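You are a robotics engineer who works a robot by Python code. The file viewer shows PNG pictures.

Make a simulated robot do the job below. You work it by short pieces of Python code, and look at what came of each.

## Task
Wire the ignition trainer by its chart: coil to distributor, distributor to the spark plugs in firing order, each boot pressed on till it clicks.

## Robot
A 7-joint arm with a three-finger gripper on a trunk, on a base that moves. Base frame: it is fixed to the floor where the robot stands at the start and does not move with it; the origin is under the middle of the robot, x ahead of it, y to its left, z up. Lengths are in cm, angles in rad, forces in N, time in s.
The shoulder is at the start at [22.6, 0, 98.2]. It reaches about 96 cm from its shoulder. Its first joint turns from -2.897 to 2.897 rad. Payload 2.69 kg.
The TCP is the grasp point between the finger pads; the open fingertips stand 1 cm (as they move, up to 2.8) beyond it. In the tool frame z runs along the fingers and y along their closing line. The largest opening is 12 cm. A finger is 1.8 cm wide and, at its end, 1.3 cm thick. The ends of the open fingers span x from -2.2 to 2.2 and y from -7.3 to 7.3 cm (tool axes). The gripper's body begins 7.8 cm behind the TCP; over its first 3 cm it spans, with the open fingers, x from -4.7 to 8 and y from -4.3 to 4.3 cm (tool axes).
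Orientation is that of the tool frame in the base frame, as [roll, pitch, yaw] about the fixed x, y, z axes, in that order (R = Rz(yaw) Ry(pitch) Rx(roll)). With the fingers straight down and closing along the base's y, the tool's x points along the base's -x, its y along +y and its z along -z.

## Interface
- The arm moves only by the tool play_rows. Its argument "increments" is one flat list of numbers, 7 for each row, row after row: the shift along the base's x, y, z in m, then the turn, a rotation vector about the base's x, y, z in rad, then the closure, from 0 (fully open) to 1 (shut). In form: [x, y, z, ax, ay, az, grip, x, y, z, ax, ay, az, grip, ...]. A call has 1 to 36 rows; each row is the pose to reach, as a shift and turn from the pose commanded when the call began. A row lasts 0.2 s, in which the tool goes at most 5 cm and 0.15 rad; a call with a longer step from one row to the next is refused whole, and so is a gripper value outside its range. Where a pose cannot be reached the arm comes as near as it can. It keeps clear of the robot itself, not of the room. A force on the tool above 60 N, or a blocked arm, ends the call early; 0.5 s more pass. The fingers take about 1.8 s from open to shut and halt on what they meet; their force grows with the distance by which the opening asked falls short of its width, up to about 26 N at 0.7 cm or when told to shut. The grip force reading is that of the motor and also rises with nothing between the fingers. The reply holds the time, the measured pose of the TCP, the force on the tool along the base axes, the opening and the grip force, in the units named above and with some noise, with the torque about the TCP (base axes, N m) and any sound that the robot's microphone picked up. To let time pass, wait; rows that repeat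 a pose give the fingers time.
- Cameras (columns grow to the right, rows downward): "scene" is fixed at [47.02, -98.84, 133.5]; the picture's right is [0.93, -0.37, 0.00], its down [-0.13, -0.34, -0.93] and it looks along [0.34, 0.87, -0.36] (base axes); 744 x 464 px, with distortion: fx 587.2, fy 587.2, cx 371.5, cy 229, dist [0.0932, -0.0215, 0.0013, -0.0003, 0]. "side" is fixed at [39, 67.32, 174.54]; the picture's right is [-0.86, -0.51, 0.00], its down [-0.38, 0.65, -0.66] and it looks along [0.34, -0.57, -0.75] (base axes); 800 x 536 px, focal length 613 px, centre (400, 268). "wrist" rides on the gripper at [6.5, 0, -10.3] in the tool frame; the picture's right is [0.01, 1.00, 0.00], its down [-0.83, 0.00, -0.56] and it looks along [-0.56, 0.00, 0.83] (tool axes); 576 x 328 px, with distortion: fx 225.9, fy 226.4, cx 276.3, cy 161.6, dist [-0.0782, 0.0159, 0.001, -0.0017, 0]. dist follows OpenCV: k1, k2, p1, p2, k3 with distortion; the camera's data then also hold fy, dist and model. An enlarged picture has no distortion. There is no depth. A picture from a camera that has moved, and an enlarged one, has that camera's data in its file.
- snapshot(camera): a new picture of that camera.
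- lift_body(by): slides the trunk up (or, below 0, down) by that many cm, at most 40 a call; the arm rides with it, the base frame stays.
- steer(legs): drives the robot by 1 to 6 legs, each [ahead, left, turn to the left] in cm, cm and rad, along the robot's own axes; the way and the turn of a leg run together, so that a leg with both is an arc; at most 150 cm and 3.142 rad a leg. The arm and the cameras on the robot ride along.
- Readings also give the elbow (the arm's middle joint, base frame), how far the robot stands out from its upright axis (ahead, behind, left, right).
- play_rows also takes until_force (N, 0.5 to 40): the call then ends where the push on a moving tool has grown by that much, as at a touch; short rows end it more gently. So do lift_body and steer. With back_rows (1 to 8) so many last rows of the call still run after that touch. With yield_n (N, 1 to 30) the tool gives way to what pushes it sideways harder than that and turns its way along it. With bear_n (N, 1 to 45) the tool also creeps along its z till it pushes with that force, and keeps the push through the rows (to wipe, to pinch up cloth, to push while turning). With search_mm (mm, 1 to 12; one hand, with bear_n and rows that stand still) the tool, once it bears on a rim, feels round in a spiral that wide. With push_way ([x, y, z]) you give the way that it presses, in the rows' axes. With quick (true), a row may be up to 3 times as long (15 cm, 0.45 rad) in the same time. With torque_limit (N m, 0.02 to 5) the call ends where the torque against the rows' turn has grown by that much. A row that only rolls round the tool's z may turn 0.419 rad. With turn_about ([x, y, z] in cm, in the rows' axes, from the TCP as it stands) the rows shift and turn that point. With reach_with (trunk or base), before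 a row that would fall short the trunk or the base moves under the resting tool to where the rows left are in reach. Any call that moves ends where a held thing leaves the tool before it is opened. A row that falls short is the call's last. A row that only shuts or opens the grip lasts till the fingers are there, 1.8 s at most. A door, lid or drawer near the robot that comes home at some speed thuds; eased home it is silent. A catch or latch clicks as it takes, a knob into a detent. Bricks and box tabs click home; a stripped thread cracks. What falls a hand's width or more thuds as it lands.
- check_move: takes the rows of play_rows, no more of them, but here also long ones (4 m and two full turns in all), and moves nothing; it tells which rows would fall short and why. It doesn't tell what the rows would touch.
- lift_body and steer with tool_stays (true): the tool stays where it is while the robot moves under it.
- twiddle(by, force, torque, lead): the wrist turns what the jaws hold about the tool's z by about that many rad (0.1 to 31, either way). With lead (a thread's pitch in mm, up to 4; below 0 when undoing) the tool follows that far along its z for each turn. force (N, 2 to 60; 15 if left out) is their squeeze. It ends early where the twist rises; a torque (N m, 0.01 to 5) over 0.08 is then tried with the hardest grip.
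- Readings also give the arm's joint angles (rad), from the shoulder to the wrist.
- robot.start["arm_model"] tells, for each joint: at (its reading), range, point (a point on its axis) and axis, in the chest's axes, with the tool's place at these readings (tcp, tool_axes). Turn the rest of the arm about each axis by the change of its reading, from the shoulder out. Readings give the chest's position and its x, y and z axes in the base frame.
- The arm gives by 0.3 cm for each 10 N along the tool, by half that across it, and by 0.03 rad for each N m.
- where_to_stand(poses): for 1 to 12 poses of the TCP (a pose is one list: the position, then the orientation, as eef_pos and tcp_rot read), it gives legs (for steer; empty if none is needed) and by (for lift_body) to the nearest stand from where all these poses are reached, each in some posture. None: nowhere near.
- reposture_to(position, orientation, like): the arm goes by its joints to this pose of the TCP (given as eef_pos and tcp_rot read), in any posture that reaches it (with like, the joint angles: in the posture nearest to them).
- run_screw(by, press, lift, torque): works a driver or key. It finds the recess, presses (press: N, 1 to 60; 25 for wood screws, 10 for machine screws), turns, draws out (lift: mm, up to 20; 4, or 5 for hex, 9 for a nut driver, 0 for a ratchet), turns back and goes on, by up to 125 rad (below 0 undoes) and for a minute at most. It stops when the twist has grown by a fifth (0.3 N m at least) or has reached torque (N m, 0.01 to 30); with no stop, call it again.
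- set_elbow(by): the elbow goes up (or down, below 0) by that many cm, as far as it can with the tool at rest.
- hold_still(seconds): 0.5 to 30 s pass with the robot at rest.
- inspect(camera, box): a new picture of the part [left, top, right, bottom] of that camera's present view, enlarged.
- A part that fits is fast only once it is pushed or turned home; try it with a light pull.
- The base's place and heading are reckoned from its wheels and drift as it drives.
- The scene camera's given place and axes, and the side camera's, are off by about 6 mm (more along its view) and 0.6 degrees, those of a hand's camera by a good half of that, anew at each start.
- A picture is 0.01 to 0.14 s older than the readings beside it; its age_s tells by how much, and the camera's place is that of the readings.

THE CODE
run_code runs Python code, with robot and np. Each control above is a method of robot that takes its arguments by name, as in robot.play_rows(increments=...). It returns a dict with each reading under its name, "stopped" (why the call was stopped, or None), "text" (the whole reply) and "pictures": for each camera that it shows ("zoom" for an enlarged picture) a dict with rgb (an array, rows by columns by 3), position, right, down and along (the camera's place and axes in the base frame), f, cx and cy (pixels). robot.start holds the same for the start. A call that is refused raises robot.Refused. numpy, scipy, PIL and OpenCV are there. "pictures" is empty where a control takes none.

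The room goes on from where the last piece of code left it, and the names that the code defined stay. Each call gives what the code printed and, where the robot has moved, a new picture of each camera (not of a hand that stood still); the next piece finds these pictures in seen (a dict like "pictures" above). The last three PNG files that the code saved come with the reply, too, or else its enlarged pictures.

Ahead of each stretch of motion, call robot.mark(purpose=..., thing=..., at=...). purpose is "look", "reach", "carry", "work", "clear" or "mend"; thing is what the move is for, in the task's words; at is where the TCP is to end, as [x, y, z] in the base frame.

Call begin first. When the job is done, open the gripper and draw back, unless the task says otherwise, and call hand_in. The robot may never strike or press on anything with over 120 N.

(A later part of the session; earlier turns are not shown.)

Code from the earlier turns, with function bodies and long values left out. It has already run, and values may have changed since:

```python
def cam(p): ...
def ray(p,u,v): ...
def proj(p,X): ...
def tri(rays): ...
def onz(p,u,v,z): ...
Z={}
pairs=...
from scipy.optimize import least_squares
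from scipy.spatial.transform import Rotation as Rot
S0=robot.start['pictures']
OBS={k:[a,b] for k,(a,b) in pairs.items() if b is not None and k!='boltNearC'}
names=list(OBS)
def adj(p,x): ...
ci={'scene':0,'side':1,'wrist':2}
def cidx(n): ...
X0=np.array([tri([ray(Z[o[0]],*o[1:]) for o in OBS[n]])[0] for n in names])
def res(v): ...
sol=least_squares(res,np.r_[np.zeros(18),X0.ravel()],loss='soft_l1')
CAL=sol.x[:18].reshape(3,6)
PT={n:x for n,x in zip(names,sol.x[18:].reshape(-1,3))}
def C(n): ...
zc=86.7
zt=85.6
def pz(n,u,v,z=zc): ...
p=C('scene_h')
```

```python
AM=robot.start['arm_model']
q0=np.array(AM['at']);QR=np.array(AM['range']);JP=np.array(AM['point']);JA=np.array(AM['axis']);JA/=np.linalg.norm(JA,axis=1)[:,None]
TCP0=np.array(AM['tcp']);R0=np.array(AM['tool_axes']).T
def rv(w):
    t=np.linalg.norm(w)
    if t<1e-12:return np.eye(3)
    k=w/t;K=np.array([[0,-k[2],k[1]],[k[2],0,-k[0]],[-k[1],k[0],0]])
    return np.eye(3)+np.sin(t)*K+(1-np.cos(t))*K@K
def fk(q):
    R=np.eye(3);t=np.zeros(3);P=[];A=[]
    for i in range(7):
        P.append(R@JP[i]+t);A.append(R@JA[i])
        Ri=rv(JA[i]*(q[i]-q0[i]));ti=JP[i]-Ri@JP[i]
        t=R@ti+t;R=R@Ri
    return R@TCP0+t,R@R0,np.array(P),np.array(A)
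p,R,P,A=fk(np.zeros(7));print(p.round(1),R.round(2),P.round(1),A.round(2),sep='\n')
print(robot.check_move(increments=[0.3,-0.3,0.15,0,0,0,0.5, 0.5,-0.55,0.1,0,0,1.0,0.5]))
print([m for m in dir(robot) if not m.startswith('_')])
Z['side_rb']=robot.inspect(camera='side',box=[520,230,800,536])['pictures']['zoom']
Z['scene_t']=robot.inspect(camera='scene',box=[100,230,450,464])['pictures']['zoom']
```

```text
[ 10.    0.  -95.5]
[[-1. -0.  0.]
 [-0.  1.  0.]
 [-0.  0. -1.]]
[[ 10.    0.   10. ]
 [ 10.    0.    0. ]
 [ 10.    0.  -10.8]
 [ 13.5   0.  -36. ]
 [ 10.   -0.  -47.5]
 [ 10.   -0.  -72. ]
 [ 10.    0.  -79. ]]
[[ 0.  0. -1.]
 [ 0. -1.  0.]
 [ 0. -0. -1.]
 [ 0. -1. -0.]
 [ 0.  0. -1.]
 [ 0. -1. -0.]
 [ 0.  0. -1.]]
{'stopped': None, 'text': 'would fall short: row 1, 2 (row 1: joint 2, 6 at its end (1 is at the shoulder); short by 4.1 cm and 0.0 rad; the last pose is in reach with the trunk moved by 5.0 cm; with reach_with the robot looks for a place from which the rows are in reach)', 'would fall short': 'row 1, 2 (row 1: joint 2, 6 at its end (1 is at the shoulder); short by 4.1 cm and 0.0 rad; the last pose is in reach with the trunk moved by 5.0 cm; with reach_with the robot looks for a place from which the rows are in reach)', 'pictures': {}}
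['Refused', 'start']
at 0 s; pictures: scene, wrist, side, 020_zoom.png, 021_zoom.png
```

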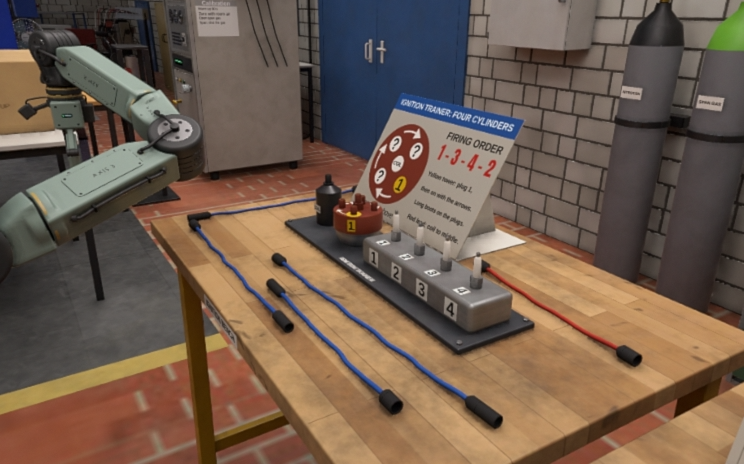

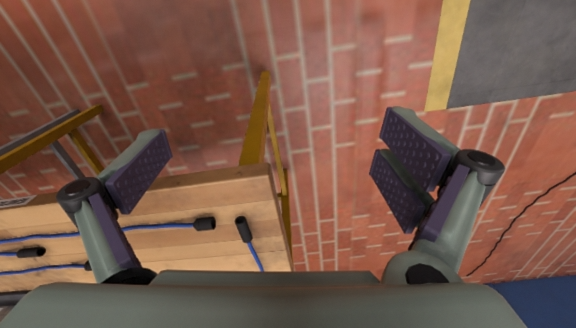

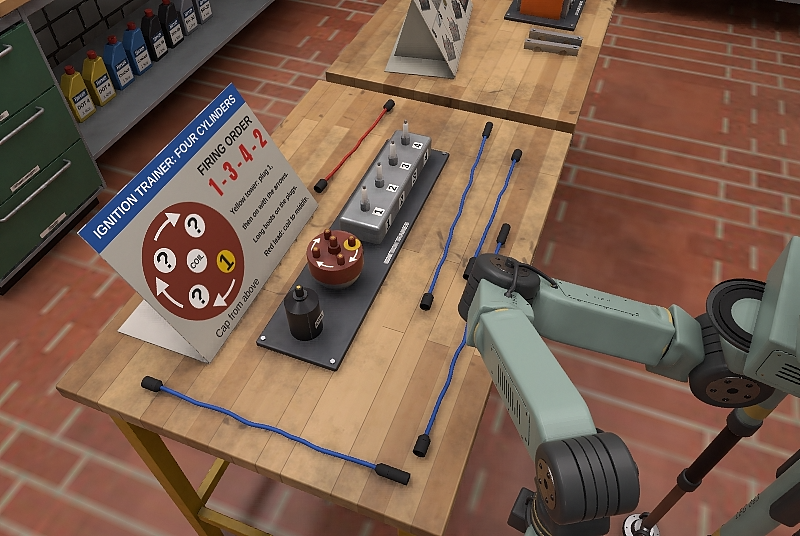

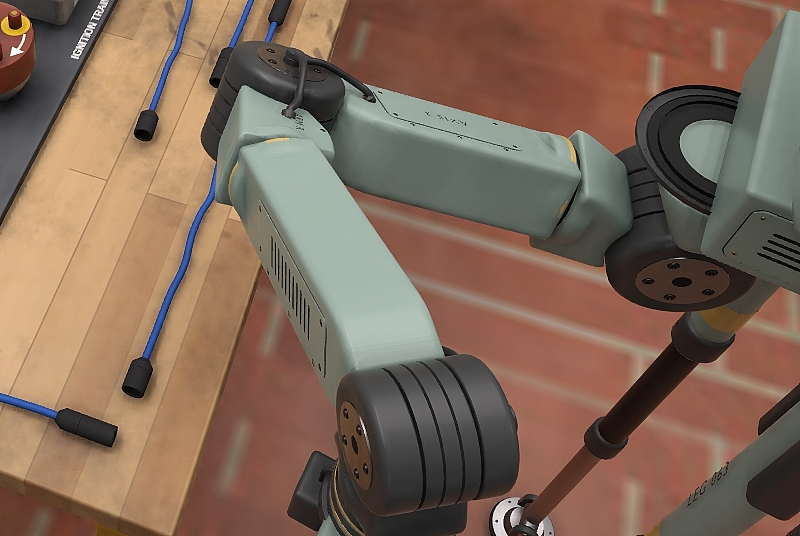

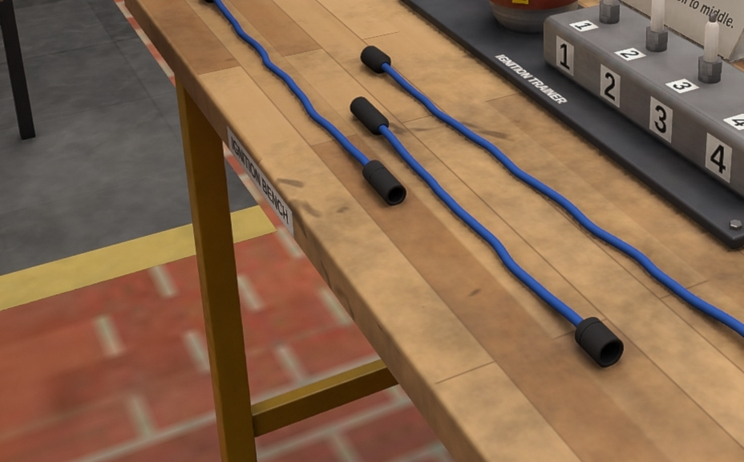

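```python
def Rz(t): c,s=np.cos(t),np.sin(t);return np.array([[c,-s,0],[s,c,0],[0,0,1.]])
def Ry(t): c,s=np.cos(t),np.sin(t);return np.array([[c,0,s],[0,1,0],[-s,0,c]])
RT=np.diag([-1.,1,-1]);E0=np.array([3.5,0,-36]);F0=np.array([-3.5,0,-36]);LL=np.linalg.norm(E0);AO=np.arctan2(3.5,36)
wrap=lambda a:(a+np.pi)%(2*np.pi)-np.pi
def ik(p,R,S,q3,hd=0):
    Rh=Rz(-hd);W=Rh@(p-23.5*R[:,2]-S);Rl=Rh@R
    d=np.linalg.norm(W)
    if d>2*LL*0.9999:return []
    q4=2*np.arccos(d/2/LL)+2*AO
    w=Rz(-q3)@(E0+Ry(-q4)@F0);r=np.hypot(w[0],w[2])
    if abs(W[2])>r:return []
    ph=np.arctan2(w[0],w[2]);out=[]
    for s in(1,-1):
        q2=wrap(ph+s*np.arccos(W[2]/r));w2=Ry(-q2)@w
        q1=wrap(np.arctan2(w2[1],w2[0])-np.arctan2(W[1],W[0]))
        if not(0.3<q2<QR[1,1]+.3):continue
        Ra=Rz(-q1)@Ry(-q2)@Rz(-q3);Rf=Ra@Ry(-q4);M=Rf.T@Rl@RT
        for t in(1,-1):
            b=t*np.arccos(np.clip(M[2,2],-1,1));a=np.arctan2(t*M[1,2],t*M[0,2]);c=np.arctan2(t*M[2,1],-t*M[2,0])
            out.append((np.array([q1,q2,q3,q4,-a,-b,-c]),S+Rz(hd)@Ra@E0))
    return out
def marg(q): return np.minimum(q-QR[:,0],QR[:,1]-q).min()
print(ik(np.array([36.07,40.92,99.94]),RT,np.array([22.61,.09,98.22]),-1.075))
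OT=PT['Tm'].copy();OT[2]=0
V=PT['P1']-PT['P4'];V[2]=0;V/=np.linalg.norm(V);U=np.array([V[1],-V[0],0]);UP=np.array([0,0,1.])
def T2B(u,v,z=0): return OT+u*U+v*V+z*UP
def B2T(p): p=np.asarray(p)-OT;return np.stack([p@U,p@V,p[...,2]],-1)
def sdbox(P,lo,hi):
    c=(np.array(lo)+hi)/2;h=(np.array(hi)-lo)/2;d=np.abs(P-c)-h
    return np.linalg.norm(np.maximum(d,0),axis=-1)+np.minimum(d.max(-1),0)
def sdcyl(P,u,v,r,top):
    a=np.hypot(P[:,0]-u,P[:,1]-v)-r;b=P[:,2]-top
    return np.hypot(np.maximum(a,0),np.maximum(b,0))+np.minimum(np.maximum(a,b),0)
ca=np.arctan2(14.6,26.5)
def env(Pb,extra=()):
    P=B2T(Pb);D={}
    D['table']=sdbox(P,(-32,-130,80),(34,37.6,zt))
    Q=P-np.array([12.6,0,zt]);Q=np.stack([Q[:,0]*np.cos(ca)-Q[:,2]*np.sin(ca),Q[:,1],Q[:,0]*np.sin(ca)+Q[:,2]*np.cos(ca)],1)
    D['chart']=sdbox(Q,(0,-17.2,0),(.5,25.2,30.3))
    D['plate']=sdbox(P,(-8.2,-43,80),(7,19,86.9))
    D['block']=sdbox(P,(-5.5,-41.5,80),(3,-8,91.9))
    D['dist']=np.minimum(sdcyl(P,0,0,4.9,93.8),sdcyl(P,0,0,.8,97.1))
    D['coil']=np.minimum(sdcyl(P,0,13,2.7,95.5),sdcyl(P,0,13,.8,98))
    D['plugs']=np.min([sdcyl(P,0,v,.9,97.8) for v in(-14.1,-21.6,-29.1,-36.7)],0)
    for n,u,v,r,t in extra:D[n]=sdcyl(P,u,v,r,t)
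    return D
HB=[((x,y,z),1.0) for x in(-3.7,0,3) for y in(-3.3,0,3.3) for z in(-8.8,-12)]+[((7.3,y,-11.2),2.0) for y in(-1,1)]+[((0,0,z),4.2) for z in(-14,-17,-20)]+[((0,0,-23.5),6.3)]+[((x,3.3,z),1.1) for x in(-1.3,1.3) for z in(-6.5,-4)]+[((0,-3.3,z),1.1) for z in(-6.5,-4)]
HP=np.array([h[0] for h in HB],float);HR=np.array([h[1] for h in HB])
def handclr(p,R,extra=()):
    D=env(p+HP@R.T,extra);k=min(D,key=lambda k:(D[k]-HR).min());return round((D[k]-HR).min(),1),k
def armclr(S,E,W,extra=()):
    t=np.linspace(0,1,7)[:,None];P=np.r_[S+(E-S)*t,E+(W-E)*t];r=np.r_[6.5,[5.5]*5,7.5,7.5,5.5,5.5,5,5,5,5]
    D=env(P,extra);k=min(D,key=lambda k:(D[k]-r).min());return round((D[k]-r).min(),1),k
def toolR(a,n,th,case):
    a=np.array(a,float);n=np.array(n,float);th=np.radians(th)
    z=np.cos(th)*n+np.sin(th)*a;x=(-a*np.cos(th)+n*np.sin(th))*(1 if case=='B' else -1)
    return np.stack([x,np.cross(z,x),z],1)
def hd(deg): t=np.radians(deg);return np.cos(t)*U+np.sin(t)*V
def pose(g,a,n,th,case):
    R=toolR(a,n,th,case);return np.array(g)-R@np.array([.5 if case=='B' else -.5,0,2.0]),R
def best(p,R,S,side=-1,extra=(),h=0):
    b=None
    for q3 in np.arange(.6,2.56,.1)*side:
        for q,E in ik(p,R,S,q3,h):
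            m=marg(q)
            if m<0:continue
            c=armclr(S,E,p-23.5*R[:,2],extra);sc=min(m,c[0]/15)
            if b is None or sc>b[0]:b=(sc,q,c,E)
    return b
th=32
KP={'R1pick':(T2B(14,-23,zc),hd(85),-UP,25),'R2pick0':(T2B(11.7,-55.5,zc),hd(-95),-UP,25),
'coil0':(T2B(0,13,98),-UP,hd(0),25),'coil45':(T2B(0,13,98),-UP,hd(45),25),'coil-45':(T2B(0,13,98),-UP,hd(-45),25),
'Tm20':(T2B(0,0,97),-UP,hd(20),25),
'L3Spick':(T2B(-23,-47,zc),hd(-90),-UP,25),'L3Lpick':(T2B(-23,-12,zc),hd(90),-UP,25),
'T1':(T2B(-2.4,-2.4,95.7),-UP,hd(40),25),'Tb':(T2B(-2.4,2.4,95.7),-UP,hd(-20),25),
'P1':(T2B(0,-14,98),-UP,hd(0),25),'P4':(T2B(0,-36.7,98),-UP,hd(0),25),
'L2Spick':(T2B(-26.4,26,zc),hd(90),-UP,25),'L4Spick':(T2B(-17.7,-1,zc),hd(90),-UP,th),
'Tc':(T2B(2.4,2.4,95.7),-UP,hd(-115),th),'Td':(T2B(2.4,-2.4,95.7),-UP,hd(118),th),
'L1Spick':(T2B(18.3,32.3,zc),hd(0),-UP,th),'L1Lpick':(T2B(-23,32.3,zc),hd(180),-UP,25)}
for k,v in KP.items():
    for cs in 'AB':
        p,R=pose(*v,cs);s=f'{k:8s}{cs} {handclr(p,R)}'
        for dx,dy in((0,0),(10,-10),(20,-10),(15,10),(20,30)):
            b=best(p,R,np.array([22.6+dx,dy,103.3]))
            s+=' | '+('  --  ' if b is None else f'{b[0]:.2f} '+str(b[1][4:].round(1)))
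        print(s)
```

```text
[(array([-0.3190384 ,  1.80200641, -1.075     ,  1.81517521,  1.94313615,
       -1.97563335,  2.2702508 ]), array([ 54.55581622,  13.88459694, 108.0903557 ])), (array([-0.3190384 ,  1.80200641, -1.075     ,  1.81517521, -1.1984565 ,
        1.97563335, -0.87134185]), array([ 54.55581622,  13.88459694, 108.0903557 ]))]
R1pick  A (np.float64(5.1), 'table') |   --   |   --   | 0.45 [ 2.1 -1.5  1.8] |   --   |   --  
R1pick  B (np.float64(4.9), 'plate') |   --   |   --   | 0.45 [ 2.1 -1.5 -1.3] |   --   |   --  
R2pick0 A (np.float64(5.1), 'table') |   --   |   --   | 0.44 [ 1.3 -1.6 -1.6] |   --   |   --  
R2pick0 B (np.float64(5.1), 'table') |   --   |   --   | 0.44 [ 1.3 -1.6  1.5] |   --   |   --  
coil0   A (np.float64(4.4), 'coil') | 0.52 [ 0.5 -1.4  1.3] | 0.38 [ 0.6 -1.6  1.6] | 0.16 [ 0.7 -1.8  1.8] |   --   |   --  
coil0   B (np.float64(4.4), 'coil') | 0.52 [ 0.5 -1.4 -1.9] | 0.38 [ 0.6 -1.6 -1.5] | 0.16 [ 0.7 -1.8 -1.3] |   --   |   --  
coil45  A (np.float64(3.9), 'dist') | 0.65 [ 1.5 -0.6  0. ] | 0.44 [ 1.  -0.7  0.6] | 0.14 [ 0.9 -1.   0.8] | 0.26 [ 1.6 -0.8 -0. ] | 0.43 [ 2.1 -1.1 -0.6]
coil45  B (np.float64(4.2), 'dist') | 0.65 [-1.6  0.6  0. ] | 0.44 [ 1.  -0.7 -2.5] | 0.14 [ 0.9 -1.  -2.4] | 0.26 [-1.6  0.8 -0. ] | 0.43 [ 2.1 -1.1  2.5]
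coil-45 A (np.float64(4.4), 'coil') | 0.16 [ 1.  -1.8  2. ] | 0.08 [ 1.2 -1.9  2.2] |   --   | 0.04 [ 1.1 -2.   2.3] |   --  
coil-45 B (np.float64(4.4), 'coil') | 0.16 [ 1.  -1.8 -1.1] | 0.08 [ 1.2 -1.9 -0.9] |   --   | 0.04 [ 1.1 -2.  -0.8] |   --  
Tm20    A (np.float64(3.5), 'dist') | 0.57 [ 1.  -0.9  0.5] | 0.25 [ 0.7 -1.   1. ] |   --   | 0.17 [ 1.2 -1.2  0.2] | 0.46 [ 1.8 -1.  -0.4]
Tm20    B (np.float64(3.5), 'dist') | 0.57 [-2.2  0.9  0.5] | 0.25 [ 0.7 -1.  -2.1] |   --   | 0.17 [-2.   1.2  0.2] | 0.46 [-1.3  1.  -0.4]
L3Spick A (np.float64(5.1), 'table') | 0.41 [ 1.3 -1.6 -1.6] | 0.32 [ 1.3 -1.7 -1.3] | 0.29 [ 1.4 -1.6 -1.3] | 0.48 [ 1.3 -1.5 -1.8] | 0.58 [-2.   1.4  0.7]
L3Spick B (np.float64(5.1), 'table') | 0.41 [ 1.3 -1.6  1.5] | 0.32 [ 1.3 -1.7  1.9] | 0.29 [ 1.4 -1.6  1.9] | 0.48 [ 1.3 -1.5  1.3] | 0.58 [ 1.1 -1.4  0.7]
L3Lpick A (np.float64(5.1), 'table') | 0.46 [ 2.1 -1.4  1.9] | 0.32 [ 1.9 -1.6  2.4] | 0.02 [ 1.9 -1.9  2.6] | 0.39 [ 2.2 -1.5  1.7] | 0.29 [ 2.2 -1.7  1.1]
L3Lpick B (np.float64(5.1), 'table') | 0.46 [ 2.1 -1.4 -1.2] | 0.32 [ 1.9 -1.6 -0.8] | 0.02 [ 1.9 -1.9 -0.5] | 0.39 [ 2.2 -1.5 -1.5] | 0.29 [ 2.2 -1.7 -2. ]
T1      A (np.float64(4.8), 'dist') | 0.72 [ 1.8 -0.7 -0.3] | 0.34 [ 1.2 -0.9  0.2] | 0.03 [ 1.2 -1.   0.3] | 0.40 [ 1.8 -1.1 -0.4] | 0.73 [-0.8  1.2  2.1]
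T1      B (np.float64(3.6), 'block') | 0.72 [-1.3  0.7 -0.3] | 0.34 [-1.9  0.9  0.2] | 0.03 [ 1.2 -1.  -2.8] | 0.40 [-1.4  1.1 -0.4] | 0.73 [-0.8  1.2 -1. ]
Tb      A (np.float64(4.6), 'dist') | 0.41 [ 0.6 -1.5  1.7] | 0.18 [ 0.8 -1.7  2. ] | 0.00 [ 1.  -1.8  2.3] |   --   |   --  
Tb      B (np.float64(4.3), 'dist') | 0.41 [ 0.6 -1.5 -1.5] | 0.18 [ 0.8 -1.7 -1.1] | 0.00 [ 1.  -1.8 -0.8] |   --   |   --  
P1      A (np.float64(4.9), 'plugs') | 0.59 [ 0.8 -1.1  0.6] | 0.23 [ 0.6 -1.3  1. ] |   --   | 0.26 [ 1.  -1.3  0.2] | 0.64 [ 1.7 -0.9 -0.3]
P1      B (np.float64(5.0), 'plugs') | 0.59 [ 0.8 -0.9 -2.3] | 0.23 [ 0.6 -1.3 -2.1] |   --   | 0.26 [-2.1  1.3  0.2] | 0.64 [-1.5  0.9 -0.3]
P4      A (np.float64(5.0), 'plugs') | 0.85 [ 1.3 -0.9 -0.1] | 0.54 [ 1.  -1.1  0.3] | 0.27 [ 1.1 -1.3  0.2] | 0.84 [ 1.7 -0.9 -0.3] | 0.69 [ 2.1 -1.1 -1. ]
P4      B (np.float64(5.0), 'plugs') | 0.85 [-1.8  0.9 -0.1] | 0.54 [-2.1  1.1  0.3] | 0.27 [-2.1  1.3  0.2] | 0.84 [-1.5  0.9 -0.3] | 0.69 [ 2.1 -1.1  2.1]
L2Spick A (np.float64(5.1), 'table') | 0.46 [-1.4  1.3 -0.2] | 0.40 [-1.6  1.4  0.2] | 0.21 [ 1.6 -1.2 -2.6] |   --   |   --  
L2Spick B (np.float64(5.1), 'table') | 0.46 [ 1.8 -1.3 -0.2] | 0.40 [ 1.5 -1.4  0.2] | 0.21 [ 1.6 -1.2  0.5] |   --   |   --  
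L4Spick A (np.float64(4.7), 'table') | 0.56 [ 2.  -1.4  2.1] | 0.41 [ 1.9 -1.4  2.6] | 0.09 [ 1.9 -1.4  2.7] | 0.40 [ 2.1 -1.5  2. ] | 0.38 [ 2.3 -1.6  1.4]
L4Spick B (np.float64(4.7), 'table') | 0.56 [ 2.  -1.4 -1. ] | 0.41 [ 1.9 -1.4 -0.6] | 0.09 [ 1.9 -1.4 -0.4] | 0.40 [ 2.1 -1.5 -1.1] | 0.38 [ 2.3 -1.6 -1.8]
Tc      A (np.float64(2.2), 'coil') |   --   |   --   |   --   |   --   |   --  
Tc      B (np.float64(1.3), 'coil') |   --   |   --   |   --   |   --   |   --  
Td      A (np.float64(2.5), 'plugs') |   --   | 0.11 [0.  1.9 1.2] | 0.40 [-0.4  1.6  1.6] |   --   |   --  
Td      B (np.float64(2.9), 'plugs') |   --   | 0.11 [ 0.   1.9 -1.9] | 0.40 [-0.4  1.6 -1.6] |   --   |   --  
L1Spick A (np.float64(2.7), 'chart') |   --   |   --   | 0.43 [ 1.3 -1.3 -1.9] | 0.45 [ 1.2 -1.3 -2. ] | 0.45 [ 1.2 -1.3 -2. ]
L1Spick B (np.float64(2.7), 'chart') |   --   |   --   | 0.43 [ 1.3 -1.3  1.2] | 0.45 [ 1.2 -1.3  1.2] | 0.45 [ 1.2 -1.3  1.1]
L1Lpick A (np.float64(5.1), 'table') | 0.33 [ 2.2 -1.7  1.2] | 0.36 [ 2.2 -1.6  1.4] | 0.42 [ 2.1 -1.6  1.7] | 0.40 [ 2.2 -1.5  1.6] | 0.06 [ 2.2 -1.8  1.5]
L1Lpick B (np.float64(5.1), 'table') | 0.33 [ 2.2 -1.7 -2. ] | 0.36 [ 2.2 -1.6 -1.7] | 0.42 [ 2.1 -1.6 -1.4] | 0.40 [ 2.2 -1.5 -1.6] | 0.06 [ 2.2 -1.8 -1.6]
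at 0 s; pictures: none, as the robot has not moved
```

```python
def bestb(p,R,S,side=-1,extra=(),h=0,br=1):
    b=None
    for q3 in np.arange(.6,2.56,.15)*side:
        for q,E in ik(p,R,S,q3,h):
            m=marg(q)
            if m<0 or (br and q[5]*br<0):continue
            c=armclr(S,E,p-23.5*R[:,2],extra);sc=min(m,c[0]/15)
            if b is None or sc>b[0]:b=(sc,q,c,E)
    return b
th=40
KP={'R1pick':(T2B(14,-23,zc),hd(85),-UP,th),
'coil10':(T2B(0,13,98),-UP,hd(10),th),'coil45':(T2B(0,13,98),-UP,hd(45),th),
'Tm20':(T2B(0,0,97),-UP,hd(20),th),
'L3Spick':(T2B(-23,-47,zc),hd(-90),-UP,th),'L3Lpick':(T2B(-23,-12,zc),hd(90),-UP,20),
'T1':(T2B(-2.4,-2.4,95.7),-UP,hd(35),th),'Tb':(T2B(-2.4,2.4,95.7),-UP,hd(-15),th),
'P1':(T2B(0,-14,98),-UP,hd(10),20),'P4':(T2B(0,-36.7,98),-UP,hd(0),20),
'L2Spick':(T2B(-26.4,26,zc),hd(90),-UP,th),'L4Spick':(T2B(-17.7,-1,zc),hd(90),-UP,th),
'Tc':(T2B(2.4,2.4,95.7),-UP,hd(-112),45),'Td':(T2B(2.4,-2.4,95.7),-UP,hd(115),45),
'L1Spick':(T2B(18.3,32.3,zc),hd(0),-UP,45),'L1Lpick':(T2B(-23,32.3,zc),hd(180),-UP,20)}
ST=((0,0),(5,0),(10,0),(15,0),(15,-8),(20,0),(10,15),(15,30),(15,45),(20,55))
print(' '*8,ST)
for k,v in KP.items():
    p,R=pose(*v,'B');s=f'{k:8s}';qq=None
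    for dx,dy in ST:
        b=bestb(p,R,np.array([22.6+dx,dy,103.3]))
        s+=' | '+(' -- ' if b is None else f'{b[0]:.2f}')
        if b is not None and(qq is None or b[0]>qq[0]):qq=b
    print(s,None if qq is None else qq[1].round(1),handclr(p,R))
```

```text
((0, 0), (5, 0), (10, 0), (15, 0), (15, -8), (20, 0), (10, 15), (15, 30), (15, 45), (20, 55))
R1pick   |  --  |  --  |  --  |  --  | 0.29 | 0.33 |  --  |  --  |  --  |  --  [ 0.7  1.8 -2.1  0.7 -0.3  1.6  1.3] (np.float64(4.0), 'plate')
coil10   | 0.53 | 0.49 | 0.35 | 0.21 | 0.34 | 0.08 | 0.26 | 0.24 | 0.53 | 0.71 [ 1.9  1.5 -1.2  1.9 -1.2  1.2 -0.4] (np.float64(5.1), 'coil')
coil45   | 0.64 | 0.54 | 0.49 | 0.34 | 0.40 | 0.19 | 0.53 | 0.59 | 0.60 | 0.51 [ 0.7  1.5 -1.2  1.7 -1.6  1.1  0. ] (np.float64(5.1), 'coil')
Tm20     | 0.71 | 0.53 | 0.37 | 0.21 | 0.23 | 0.07 | 0.48 | 0.63 | 0.70 | 0.60 [ 0.9  1.4 -1.2  1.9 -1.9  1.2  0.4] (np.float64(4.8), 'dist')
L3Spick  | 0.42 | 0.39 | 0.35 | 0.30 | 0.23 | 0.30 | 0.52 | 0.58 |  --  |  --  [ 1.6  1.6 -1.5  1.1 -2.2  1.2 -2.2] (np.float64(4.1), 'table')
L3Lpick  | 0.43 | 0.40 | 0.39 | 0.25 | 0.16 | 0.12 | 0.42 | 0.32 | 0.25 |  --  [ 1.3  1.7 -1.5  1.9 -1.1  1.4  2. ] (np.float64(5.4), 'table')
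T1       | 0.77 | 0.59 | 0.42 | 0.27 | 0.23 | 0.12 | 0.62 | 0.71 | 0.58 | 0.39 [ 1.   1.4 -1.2  1.8 -1.6  1.1 -0. ] (np.float64(5.2), 'block')
Tb       | 0.44 | 0.38 | 0.26 | 0.12 | 0.13 |  --  | 0.20 | 0.21 | 0.53 | 0.73 [ 1.9  1.4 -1.2  1.8 -1.6  1.1 -0.1] (np.float64(4.8), 'dist')
P1       | 0.63 | 0.47 | 0.31 | 0.17 | 0.09 | 0.03 | 0.58 | 0.75 | 0.75 |  --  [ 1.8  1.4 -1.4  1.7 -1.   0.8 -0.7] (np.float64(4.5), 'plugs')
P4       | 0.82 | 0.79 | 0.73 | 0.59 | 0.41 | 0.48 | 0.82 | 0.66 |  --  |  --  [ 1.3  1.3 -1.2  1.5 -1.8  0.7 -0.1] (np.float64(4.9), 'plugs')
L2Spick  | 0.27 | 0.18 | 0.06 |  --  | 0.12 |  --  | 0.01 | 0.02 | 0.36 | 0.34 [ 2.1  1.6 -1.5  2.2 -0.8  1.6  1.6] (np.float64(4.1), 'table')
L4Spick  | 0.58 | 0.57 | 0.47 | 0.31 | 0.26 | 0.17 | 0.51 | 0.35 | 0.20 |  --  [ 1.1  1.6 -1.5  1.7 -0.9  1.3  2. ] (np.float64(4.1), 'table')
Tc       |  --  |  --  | 0.02 | 0.02 | 0.02 |  --  | 0.05 | 0.02 | 0.16 | 0.16 [ 1.2  2.  -1.8  1.5 -1.8  1.7  2. ] (np.float64(2.4), 'coil')
Td       |  --  |  --  | 0.20 | 0.28 | 0.35 | 0.33 |  --  |  --  |  --  |  --  [ 0.6  1.8 -1.7  1.2 -0.5  1.6 -1.6] (np.float64(3.0), 'plugs')
L1Spick  | 0.21 | 0.59 | 0.48 | 0.37 | 0.43 | 0.34 | 0.47 | 0.46 | 0.60 | 0.49 [ 1.1  1.5 -1.5  2.  -2.1  1.1 -2.3] (np.float64(2.9), 'chart')
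L1Lpick  | 0.36 | 0.32 | 0.38 | 0.43 | 0.39 | 0.40 | 0.36 | 0.15 | 0.12 | 0.05 [ 0.1  1.7 -1.5  1.9 -1.   1.6  1.7] (np.float64(5.4), 'table')
at 0 s; pictures: none, as the robot has not moved
```

```python
from scipy.interpolate import CubicSpline,PchipInterpolator
from scipy.spatial.transform import RotationSpline
ST_={'r':robot.start,'g':0.0}
def upd(r,show=True):
    if 'eef_pos' in r: ST_['r']=r
    if show:
        print({k:r[k] for k in('clock','stopped','eef_pos','tcp_rot','ft_force','moment','width','finger_force','joint angles','elbow') if k in r})
        ex=[l for l in r['text'].split('\n') if l.split(':')[0] not in('clock','eef_pos','tcp_rot','ft_force','moment','width','finger_force','joint angles','elbow','trunk travel left (down, up)','robot x, y, heading','stands out','chest position','chest axes')]
        if ex:print('  >>',ex)
    return r
def cur():
    r=ST_['r'];return np.array(r['eef_pos'],float),Rot.from_euler('xyz',r['tcp_rot']).as_matrix()
def shoulder():
    r=ST_['r'];ax=np.array(r['chest axes']);return np.array(r['chest position'])+10*ax[0],np.arctan2(ax[0][1],ax[0][0])
def mkpath(wps,vp=3.6,vr=.12,start=None,ease=3):
    # wps: list of (p,R,grip); smooth curve through them
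    p0,R0_=cur() if start is None else start
    W=[(p0,R0_,ST_['g'])]+list(wps)
    P=np.array([w[0] for w in W]);RR=Rot.from_matrix(np.array([w[1] for w in W]));G=np.array([w[2] for w in W])
    d=np.maximum(np.linalg.norm(np.diff(P,axis=0),axis=1)/vp,(RR[1:]*RR[:-1].inv()).magnitude()/vr);d=np.maximum(d,1e-3)
    t=np.r_[0,np.cumsum(d)]
    fp=PchipInterpolator(t,P);fr=RotationSpline(t,RR)
    s=np.linspace(0,t[-1],600);Ps=fp(s);Rs=fr(s)
    c=np.r_[0,np.cumsum(np.maximum(np.maximum(np.linalg.norm(np.diff(Ps,axis=0),axis=1)/vp,(Rs[1:]*Rs[:-1].inv()).magnitude()/vr),1e-9))]
    n=max(2,int(np.ceil(c[-1]+ease*0.9)))
    k=np.arange(n)+.5;w=np.minimum(1,np.minimum(k,n-k)/ease) if ease else np.ones(n);u=np.cumsum(w)/w.sum()*c[-1]
    ss=np.interp(u,c,s)
    return [(fp(x),fr(x).as_matrix(),float(np.interp(x,t,G))) for x in ss]
def incs(path,start=None):
    p0,R0_=cur() if start is None else start
    o=[]
    for p,R,g in path:o+=list((p-p0)/100)+list(Rot.from_matrix(R@R0_.T).as_rotvec())+[min(1,max(0,g))]
    return [float(x) for x in o]
def chk(path):
    out=[]
    for i in range(0,1):
        idx=np.unique(np.linspace(0,len(path)-1,min(36,len(path))).round().astype(int))
        out.append(robot.check_move(increments=incs([path[j] for j in idx]))['text'])
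    return out
def sim(path,extra=(),verbose=True):
    S,h=shoulder();q=np.array(ST_['r']['joint angles']);wm=(9,);wc=(99,);wa=(99,);Q=[]
    for i,(p,R,g) in enumerate(path):
        b=None
        for q3 in q[2]+np.linspace(-.15,.15,7):
            for qq,E in ik(p,R,S,q3,h):
                mm=np.minimum(qq-QR[:,0],QR[:,1]-qq);c=np.sum((qq-q)**2)+.3*np.sum(np.maximum(0,.45-mm)**2)+(10 if mm.min()<0 else 0)
                if b is None or c<b[0]:b=(c,qq,E)
        if b is None: print('unreachable',i);continue
        q=b[1];Q.append(q)
        wm=min(wm,(round(float(marg(q)),2),i));wc=min(wc,(*handclr(p,R,extra),i));wa=min(wa,(*armclr(S,b[2],p-23.5*R[:,2],extra),i))
    Q=np.array(Q)
    if verbose:print(len(path),'rows; margin',wm,'hand',wc,'arm',wa,'max dq',np.abs(np.diff(Q,axis=0)).max().round(2),'q end',q.round(2))
    return Q
def play(path,show=True,**kw):
    st=cur();r=None
    nch=int(np.ceil(len(path)/36));m=int(np.ceil(len(path)/nch))
    for i in range(0,len(path),m):
        ch=path[i:i+m];r=upd(robot.play_rows(increments=incs(ch,st),**kw),show);ST_['g']=ch[-1][2];st=ch[-1][:2]
        if r['stopped']:break
    return r
GP={}
def grasp(m,a,n,th,ph,s_m,D,case='B',tip=2.7):
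    # m: mouth centre, a: axis towards mouth, n: approach; the mouth lies s_m along a from the cable-side finger's corner, which is D past the axis
    a=np.array(a,float);n=np.array(n,float);R=toolR(a,n,th,case)
    y=R[:,1];sg=np.sign(np.cross(a,y)@(-n));Rr=rv(a*np.radians(ph)*sg);R=Rr@R;n2=Rr@n
    corner=np.array(m)-s_m*a+D*n2
    return corner-R@np.array([2.2 if case=='B' else -2.2,0,tip]),R
mR1=pz('side_r',169,484);aR1=mR1-PT['R1c'];aR1[2]=0;aR1/=np.linalg.norm(aR1)
pg,Rg=grasp(mR1,aR1,-UP,40,10,2.8,1.2);print(pg,Rg.round(2))
robot.mark(purpose='reach',thing='red coil lead, first boot',at=[float(x) for x in pg])
upd(robot.lift_body(by=5))
upd(robot.steer(legs=[[17,-8,0]]))
p0,Rc=cur()
hov=pg+UP*7-Rg[:,2]*2
Rm=Rot.from_matrix(np.array([Rc,Rg]));from scipy.spatial.transform import Slerp
sl=Slerp([0,1],Rm)
path=mkpath([(np.array([78,2,109.]),sl(.55).as_matrix(),.4),(np.array([100,-17,104.]),sl(.92).as_matrix(),.66),(hov,Rg,.68)])
sim(path);print(chk(path));print(ST_['r']['text'])
```

```text
[105.73406153 -13.32446909  88.94777715] [[-0.08 -0.98 -0.16]
 [-0.77 -0.04  0.64]
 [-0.63  0.17 -0.75]]
{'clock': 1.2, 'stopped': None, 'eef_pos': [36.14, 40.9, 105.0], 'tcp_rot': [3.141, -0.001, 3.141], 'ft_force': [0.0, 0.6, -0.2], 'moment': [0.01, -0.01, 0.01], 'width': 11.98, 'finger_force': 0.1, 'joint angles': [-0.318, 1.803, -1.077, 1.815, -1.199, 1.974, -0.873], 'elbow': [54.4, 13.62, 113.22]}
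{'clock': 3.0, 'stopped': None, 'eef_pos': [52.66, 32.93, 104.99], 'tcp_rot': [3.141, -0.001, 3.139], 'ft_force': [0.2, 0.3, -0.1], 'moment': [0.04, 0.01, 0.02], 'width': 11.98, 'finger_force': 0.1, 'joint angles': [-0.319, 1.803, -1.075, 1.815, -1.197, 1.974, -0.873], 'elbow': [71.54, 5.99, 113.33]}
unreachable 21
unreachable 22
unreachable 23
unreachable 24
25 rows; margin (-0.06, 14) hand (np.float64(8.9), 'plugs', 20) arm (np.float64(10.2), 'table', 14) max dq 3.76 q end [ 0.65  1.71 -1.12  0.64  2.02 -2.   -1.16]
['would fall short: row 15, 16, 17, 18, 19, 20, 21, 22, 23, 24, 25 (row 15: joint 6, 7 at its end (1 is at the shoulder); short by 0.5 cm and 0.017 rad; no clear posture reaches the last pose from here; it does with the base 10.0 cm ahead and 0.0 to the left; it does with the tool turned by [-0.035, -0.401, -0.332] rad about the base axes; with reach_with the robot looks for a place from which the rows are in reach)']
clock: 3.0
eef_pos: [52.66, 32.93, 104.99]
tcp_rot: [3.141, -0.001, 3.139]
ft_force: [0.2, 0.3, -0.1]
moment: [0.04, 0.01, 0.02]
width: 11.98
finger_force: 0.1
joint angles: [-0.319, 1.803, -1.075, 1.815, -1.197, 1.974, -0.873]
elbow: [71.54, 5.99, 113.33]
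trunk travel left (down, up): [-61.0, 0.3]
robot x, y, heading: [16.51, -7.78, 0.001]
stands out: [61.3, 30.6, 49.1, 30.6]
chest position: [29.12, -8.01, 103.36]
chest axes: [[1.0, -0.002, -0.0002], [0.002, 1.0, 0.0], [0.0002, 0.0, 1.0]]
at 3 s; pictures: scene, wrist, side
```

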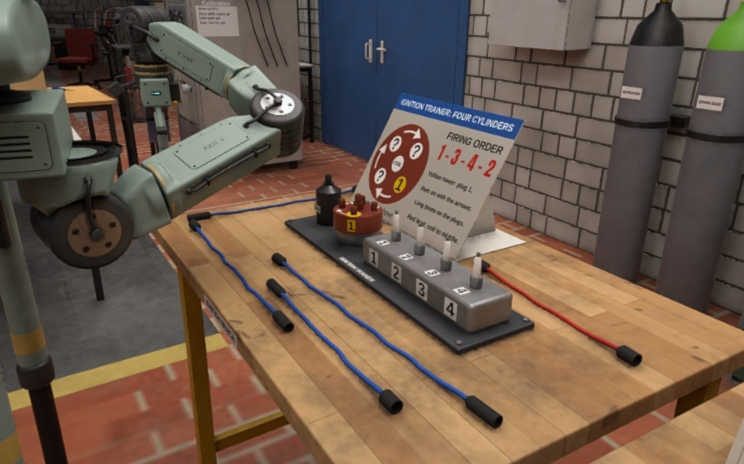

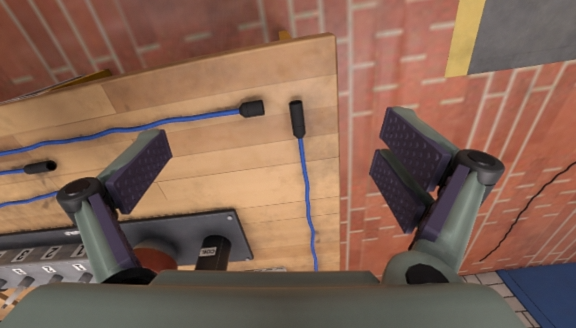

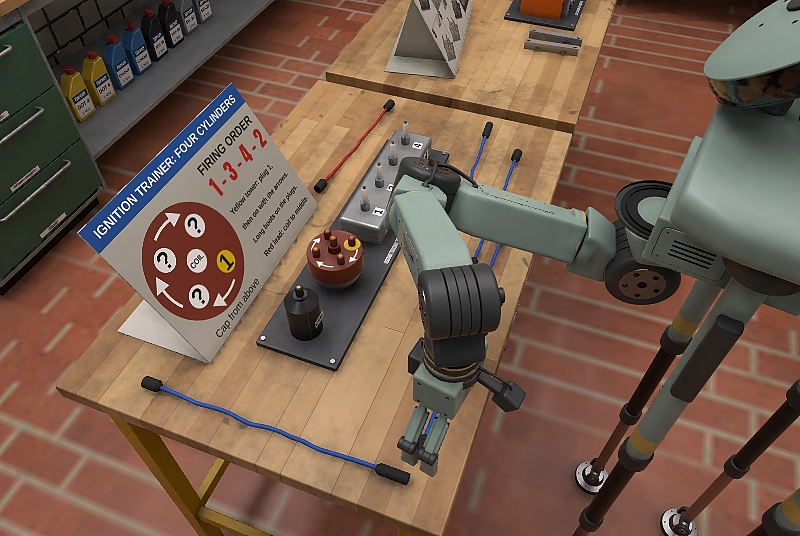

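```python
Z['side_h1']=robot.inspect(camera='side',box=[370,360,550,490])['pictures']['zoom']
Z['wrist_1a']=robot.inspect(camera='wrist',box=[200,20,360,150])['pictures']['zoom']
Z['scene_h1']=robot.inspect(camera='scene',box=[90,60,220,180])['pictures']['zoom']
Z['wrist_1']=seen['wrist']
print(cam(Z['wrist_1a']))
```

```text
{'position': array([ 46.14,  32.86, 115.28]), 'right': array([-3.2e-03,  1.0e+00,  6.0e-04]), 'down': array([0.8313, 0.0023, 0.5558]), 'along': array([ 0.5558,  0.0023, -0.8313]), 'f': 541.5, 'cx': 277.7, 'cy': 354.0, 'age_s': 0.123}
at 3 s; pictures: 027_zoom.png, 028_zoom.png, 029_zoom.png
```

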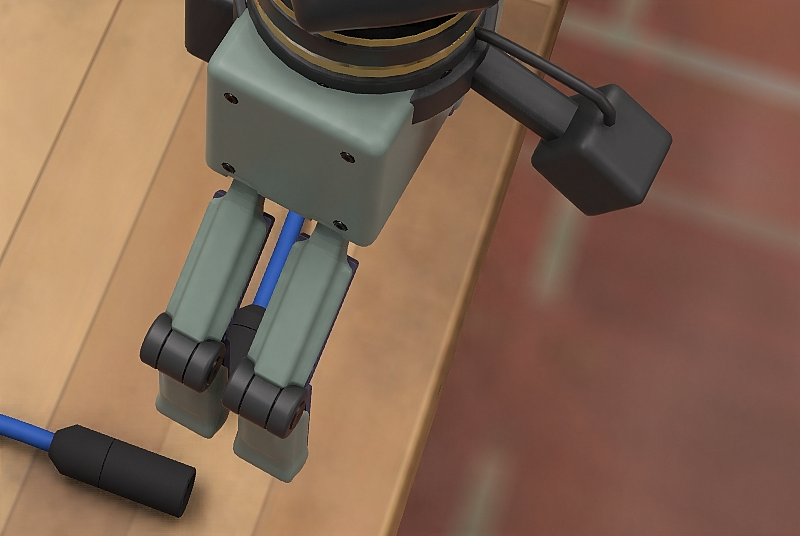

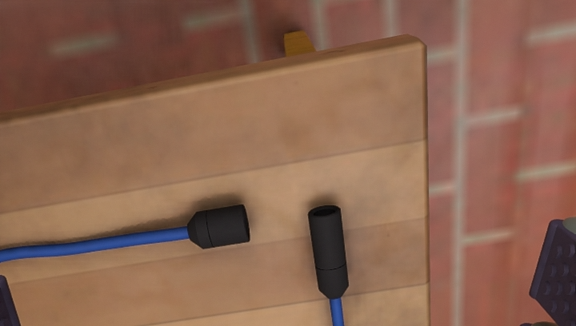

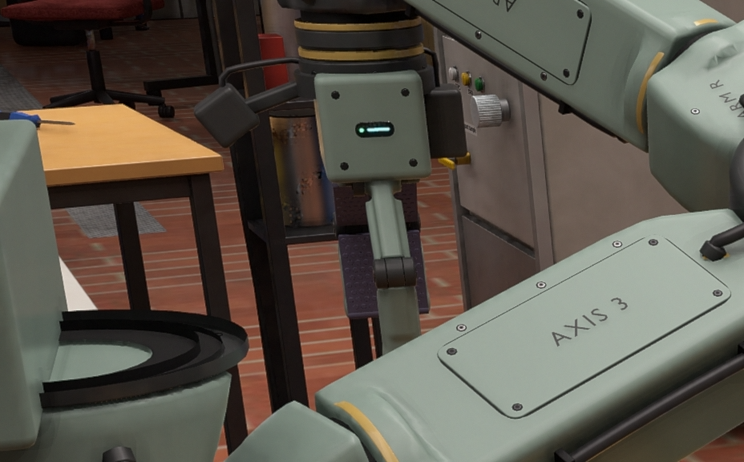

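```python
META={}
def reg(name,pic,camera,stand=None,r=None):
    Z[name]=pic;r=ST_['r'] if r is None else r
    META[name]=dict(cam=camera,stand=STAND[0] if stand is None else stand,p=np.array(r['eef_pos'],float),R=Rot.from_euler('xyz',r['tcp_rot']).as_matrix())
STAND=[1]
for n in list(Z):
    c=[k for k in ci if n.startswith(k)][0]
    if n in('side_h1','wrist_1a','scene_h1','wrist_1'):reg(n,Z[n],c)
    else:reg(n,Z[n],c,0,robot.start)
def blob(n,u,v,r=8,dark=True):
    g=Z[n]['rgb'].astype(float).mean(2);u0,v0=int(round(u)),int(round(v));w=g[v0-r:v0+r+1,u0-r:u0+r+1]
    m=np.median(w);k=np.maximum(0,(m-w if dark else w-m));k=np.minimum(np.maximum(k-.25*k.max(),0),.3*k.max());yy,xx=np.mgrid[-r:r+1,-r:r+1]
    return (round(u0+(k*xx).sum()/k.sum(),1),round(v0+(k*yy).sum()/k.sum(),1))
SCR=[('side_h1',(-1,1,0),231,98),('side_h1',(1,1,0),348,157),('side_h1',(-1,1,1),228,168),('side_h1',(1,1,1),340,225),
('scene_h1',(1,-1,0),338,95),('scene_h1',(-1,-1,0),405,93),('scene_h1',(1,-1,1),344,166),('scene_h1',(-1,-1,1),413,163),
('scene_h',(1,-1,0),190,236),('scene_h',(-1,-1,0),243,237),('scene_h',(1,-1,1),194,280),('scene_h',(-1,-1,1),248,278)]
SCR=[(n,s,*blob(n,u,v,9)) for n,s,u,v in SCR];print(SCR)
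OBS['L1Lc'].append(('wrist_1a',334.5,297));OBS['L2Sc'].append(('wrist_1a',188.5,234));OBS['L2Sm'].append(('wrist_1a',246.5,223))
OBS['L1Lm']=[('side_a',392.5,425),('wrist_1a',324,211),('wrist_t',439.5,189.5),('side_h1',188,492)]
TOBS=[]  # (image, tool point name, u, v)
TP0={}
PAR=dict(C=np.zeros((3,6)),D=np.zeros((12,3)),scr=np.array([1.9,2.7,-12.3,-8.5]))
def drift(D,k):
    if k==0:return np.eye(3),np.zeros(3)
    d=D[k];R=Rz(d[2]);c=np.array([85.,0,0]);return R,c-R@c+np.array([d[0],d[1],0])
def camw(n,Cc=None,D=None):
    Cc=PAR['C'] if Cc is None else Cc;D=PAR['D'] if D is None else D
    m=META[n];p=cam(Z[n]);x=Cc[ci[m['cam']]]
    if m['cam']!='wrist':
        R=rv(x[3:]);t=np.array(p['position'])+x[:3]
    else:
        Rd,td=drift(D,m['stand']);R=Rd@rv(m['R']@x[3:]);t=Rd@(np.array(p['position'])+m['R']@x[:3])+td
    p['position']=t
    for k in('right','down','along'):p[k]=R@np.array(p[k])
    return p
def proj(p,X):
    d=np.array(X,float)-p['position'];z=d@p['along'];x=d@p['right']/z;y=d@p['down']/z
    dd=p.get('dist',None)
    if dd is not None:
        r2=x*x+y*y;k=1+dd[0]*r2+dd[1]*r2*r2+dd[4]*r2**3
        x,y=x*k+2*dd[2]*x*y+dd[3]*(r2+2*x*x),y*k+dd[2]*(r2+2*y*y)+2*dd[3]*x*y
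    return np.stack([p['cx']+p['f']*x,p['cy']+p.get('fy',p['f'])*y],-1)
def toolw(n,D=None):
    D=PAR['D'] if D is None else D;m=META[n];Rd,td=drift(D,m['stand']);return Rd@m['p']+td,Rd@m['R']
def bundle(verbose=False):
    global PT
    names=list(OBS);tn=sorted({o[1] for o in TOBS});ns=STAND[0]
    X0=np.array([PT[n] if n in PT else tri([ray(camw(o[0]),*o[1:]) for o in OBS[n]])[0] for n in names])
    ims=sorted({o[0] for n in names for o in OBS[n]}|{s[0] for s in SCR}|{o[0] for o in TOBS})
    wi=[n for n in ims if META[n]['cam']=='wrist']
    def unpack(v):
        Cc=v[:18].reshape(3,6);D=np.zeros((12,3));D[1:ns+1]=v[18:18+3*ns].reshape(-1,3);i=18+3*ns
        return Cc,D,v[i:i+4],v[i+4:i+4+3*len(tn)].reshape(-1,3),v[i+4+3*len(tn):].reshape(-1,3)
    def res(v,rep=False):
        Cc,D,sc,TPs,X=unpack(v);r=[];cs={n:camw(n,Cc,D) for n in ims}
        for i,s in enumerate((1,1,.55)):r+=list(Cc[i,:3]/(.45*s))+list(Cc[i,3:]/(np.radians(.4)*s))
        for k in range(1,ns+1):r+=list((D[k]-D[k-1])/np.array([.5,.5,.006]))
        def add(n,x,uv,tag,sg):
            p=cs[n];e=proj(p,x)-np.array(uv);cm=np.linalg.norm(x-p['position'])/p['f']
            r.extend(e/np.hypot(sg,(.06 if tag[0]=='*' or n in wi else .01)/cm))
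            if rep and np.abs(e*cm).max()>rep:print('   ',n,tag,e.round(1),(e*cm).round(2))
        for n,x in zip(names,X):
            for o in OBS[n]:add(o[0],x,o[1:],n,1.0 if n[0] in 'TPcb' else 2.)
        for n,s,u,vv in SCR:
            p,R=toolw(n,D);add(n,p+R@np.array([s[0]*sc[0],s[1]*sc[1],sc[2+s[2]]]),(u,vv),'*scr',1)
        for n,k,u,vv in TOBS:
            p,R=toolw(n,D);add(n,p+R@TPs[tn.index(k)],(u,vv),'*'+k,1.5)
        for k,x in zip(tn,TPs):r+=list((x-TP0[k][0])/TP0[k][1])
        r+=list((sc-np.array([1.9,2.7,-12.3,-8.5]))/np.array([1,.5,1,.4]))
        g=lambda n:X[names.index(n)]
        for grp,s in((['P1','P2','P3','P4'],.02),(['T1','Tb','Tc','Td'],.03),(['L2Sc','L4Sc','L3Sc','R1c','R2c'],.08),(['L1Lc','L2Lc','L3Lc','L4Lc'],.08),(['chartTL','chartTR'],.1)):
            z=np.array([g(n)[2] for n in grp]);r+=list((z-z.mean())/s)
        for n,z,s in ZCON:r.append((g(n)[2]-z)/s)
        return np.array(r)
    v0=np.r_[PAR['C'].ravel(),PAR['D'][1:ns+1].ravel(),PAR['scr'],np.array([TP0[k][0] for k in tn],float).ravel(),X0.ravel()]
    sol=least_squares(res,v0,loss='soft_l1',x_scale='jac',max_nfev=30)
    Cc,D,sc,TPs,X=unpack(sol.x);PAR.update(C=Cc,D=D,scr=sc,TP=dict(zip(tn,TPs)));PT=dict(zip(names,X))
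    print('cost',round(sol.cost,1),'C',Cc.round(3).tolist(),'D',D[:ns+1].round(3).tolist(),'scr',sc.round(2),{k:v.round(2).tolist() for k,v in PAR['TP'].items()});res(sol.x,.13)
    print({k:PT[k].round(2).tolist() for k in PT if verbose or k in('coil','Tm','T1','P1','P4','R2c','L2Sc')})
ZCON=[]
bundle()
C=camw
def W2R(p,R=None):
    Rd,td=drift(PAR['D'],STAND[0]);return Rd.T@(p-td) if R is None else (Rd.T@(p-td),Rd.T@R)
zc=np.mean([PT[k][2] for k in('L2Sc','L4Sc','L3Sc','R1c','R2c')]);print(zc)
mR2=pz('scene_r',632,402,zc);aR2=mR2-pz('scene_r',563,360,zc);print(mR2,aR2,pz('side_r',529,60,zc),PT['R2c']);aR2/=np.linalg.norm(aR2)
pg,Rg=W2R(*grasp(mR2,aR2,-UP,40,10,2.8,1.2));print(pg,Rg.round(2))
p0,Rc=cur();hov=pg+UP*5-Rg[:,2]*1.5
sl=Slerp([0,1],Rot.from_matrix(np.array([Rc,Rg])))
path=mkpath([(np.array([82,0,108.]),sl(.45).as_matrix(),.3),(np.array([102,-38,103.]),sl(.92).as_matrix(),.62),(hov,Rg,.68)])
sim(path+[(pg,Rg,.7)]);print(chk(path+[(pg,Rg,.7)]))
```

```text
[('side_h1', (-1, 1, 0), np.float64(230.9), np.float64(98.0)), ('side_h1', (1, 1, 0), np.float64(347.3), np.float64(157.0)), ('side_h1', (-1, 1, 1), np.float64(227.9), np.float64(167.7)), ('side_h1', (1, 1, 1), np.float64(339.9), np.float64(225.3)), ('scene_h1', (1, -1, 0), np.float64(335.0), np.float64(94.8)), ('scene_h1', (-1, -1, 0), np.float64(404.7), np.float64(92.0)), ('scene_h1', (1, -1, 1), np.float64(344.0), np.float64(165.8)), ('scene_h1', (-1, -1, 1), np.float64(412.9), np.float64(162.5)), ('scene_h', (1, -1, 0), np.float64(188.4), np.float64(238.2)), ('scene_h', (-1, -1, 0), np.float64(239.6), np.float64(235.6)), ('scene_h', (1, -1, 1), np.float64(197.2), np.float64(286.8)), ('scene_h', (-1, -1, 1), np.float64(247.1), np.float64(283.6))]
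cost 15.6 C [[0.627, -0.059, -0.452, -0.001, -0.008, -0.008], [-0.068, -0.132, 0.223, 0.001, -0.003, -0.002], [-0.169, -0.234, 0.021, 0.0, -0.0, 0.002]] D [[0.0, 0.0, 0.0], [0.219, -0.05, -0.001]] scr [  1.71   3.77 -12.29  -8.66] {}
    side0 chartTL [0.4 1.2] [0.06 0.19]
    scene_p chartBR [-2.9  1.5] [-0.19  0.1 ]
{'coil': [85.67, 20.5, 97.87], 'T1': [85.85, 4.93, 95.61], 'Tm': [87.8, 7.69, 97.01], 'P1': [90.11, -6.15, 97.67], 'P4': [93.79, -28.44, 97.67], 'L2Sc': [57.68, 27.69, 86.63], 'R2c': [108.21, -43.64, 86.66]}
86.65683615322378
[108.495659   -46.92075808  86.65683615] [ 0.31025691 -3.26316487  0.        ] [108.57451223 -46.99458544  86.65683615] [108.21213421 -43.64144332  86.66188491]
[107.66799158 -44.04179179  88.90461331] [[ 0.04  0.98  0.19]
 [ 0.77  0.09 -0.63]
 [-0.63  0.17 -0.75]]
32 rows; margin (0.01, 8) hand (np.float64(4.6), 'table', 31) arm (np.float64(4.5), 'plugs', 31) max dq 0.13 q end [ 0.77  1.73 -1.78  0.93 -2.04  1.41 -1.39]
['every row is in reach']
at 3 s; pictures: scene, wrist, side
```

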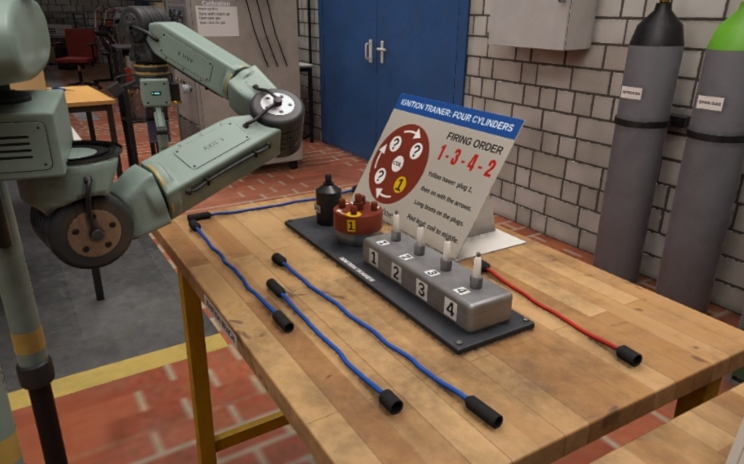

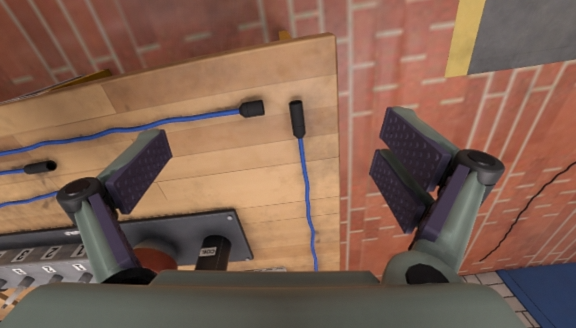

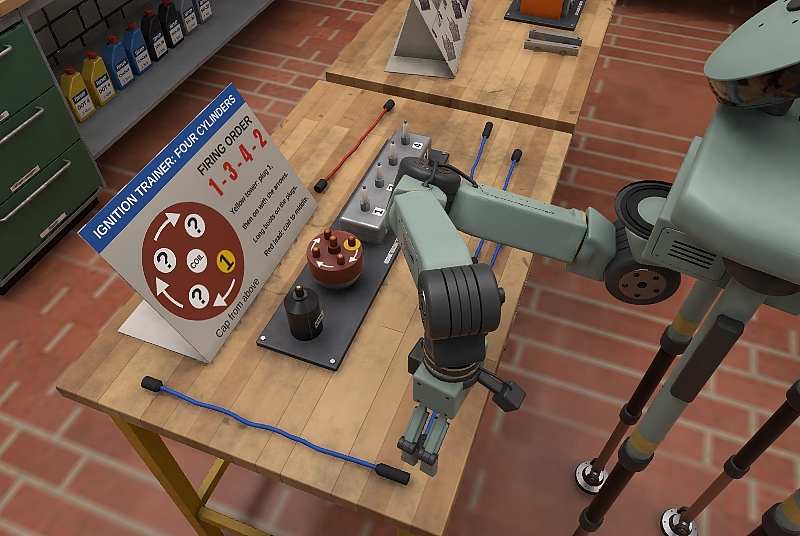

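```python
path=mkpath([(np.array([82,0,106.]),sl(.5).as_matrix(),.3),(np.array([102,-38,102.]),sl(.92).as_matrix(),.62),(hov,Rg,.68)])
sim(path)
robot.mark(purpose='reach',thing='red coil lead, first boot',at=[float(x) for x in pg])
r=play(path)
def shot(name,camera,X,half,r=None):
    base=dict(cam(S0[camera])) if camera!='wrist' else cam(robot.snapshot(camera='wrist')['pictures']['wrist'])
    Z['_t']=base;reg('_t',base,camera)
    u,v=proj(camw('_t'),X);W,H={'scene':(744,464),'side':(800,536),'wrist':(576,328)}[camera]
    hw=half;hh=half*H/W
    l=min(max(0,u-hw),W-2*hw);t=min(max(0,v-hh),H-2*hh)
    reg(name,robot.inspect(camera=camera,box=[int(round(l)),int(round(t)),int(round(l+2*hw)),int(round(t+2*hh))])['pictures']['zoom'],camera)
shot('side_2','side',mR2+UP*4,66);shot('scene_2','scene',mR2+UP*4,70);shot('wrist_2','wrist',mR2+UP*2.5,110)
```

```text
30 rows; margin (0.01, 3) hand (np.float64(6.6), 'plugs', 26) arm (np.float64(9.5), 'plugs', 29) max dq 0.14 q end [ 0.77  1.8  -1.73  0.93 -2.    1.48 -1.44]
{'clock': 9.5, 'stopped': None, 'eef_pos': [107.44, -43.28, 95.12], 'tcp_rot': [2.919, 0.684, 1.525], 'ft_force': [0.1, 0.3, 0.5], 'moment': [-0.02, 0.02, -0.02], 'width': 3.85, 'finger_force': 0.0, 'joint angles': [0.77, 1.761, -1.639, 0.915, -2.082, 1.517, -1.464], 'elbow': [67.02, -30.15, 109.87]}
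  >> ["joints allow a turn about the tool's z of: [4.712, -1.571]"]
at 9 s; pictures: scene, wrist, side, 033_zoom.png, 034_zoom.png, 036_zoom.png
```

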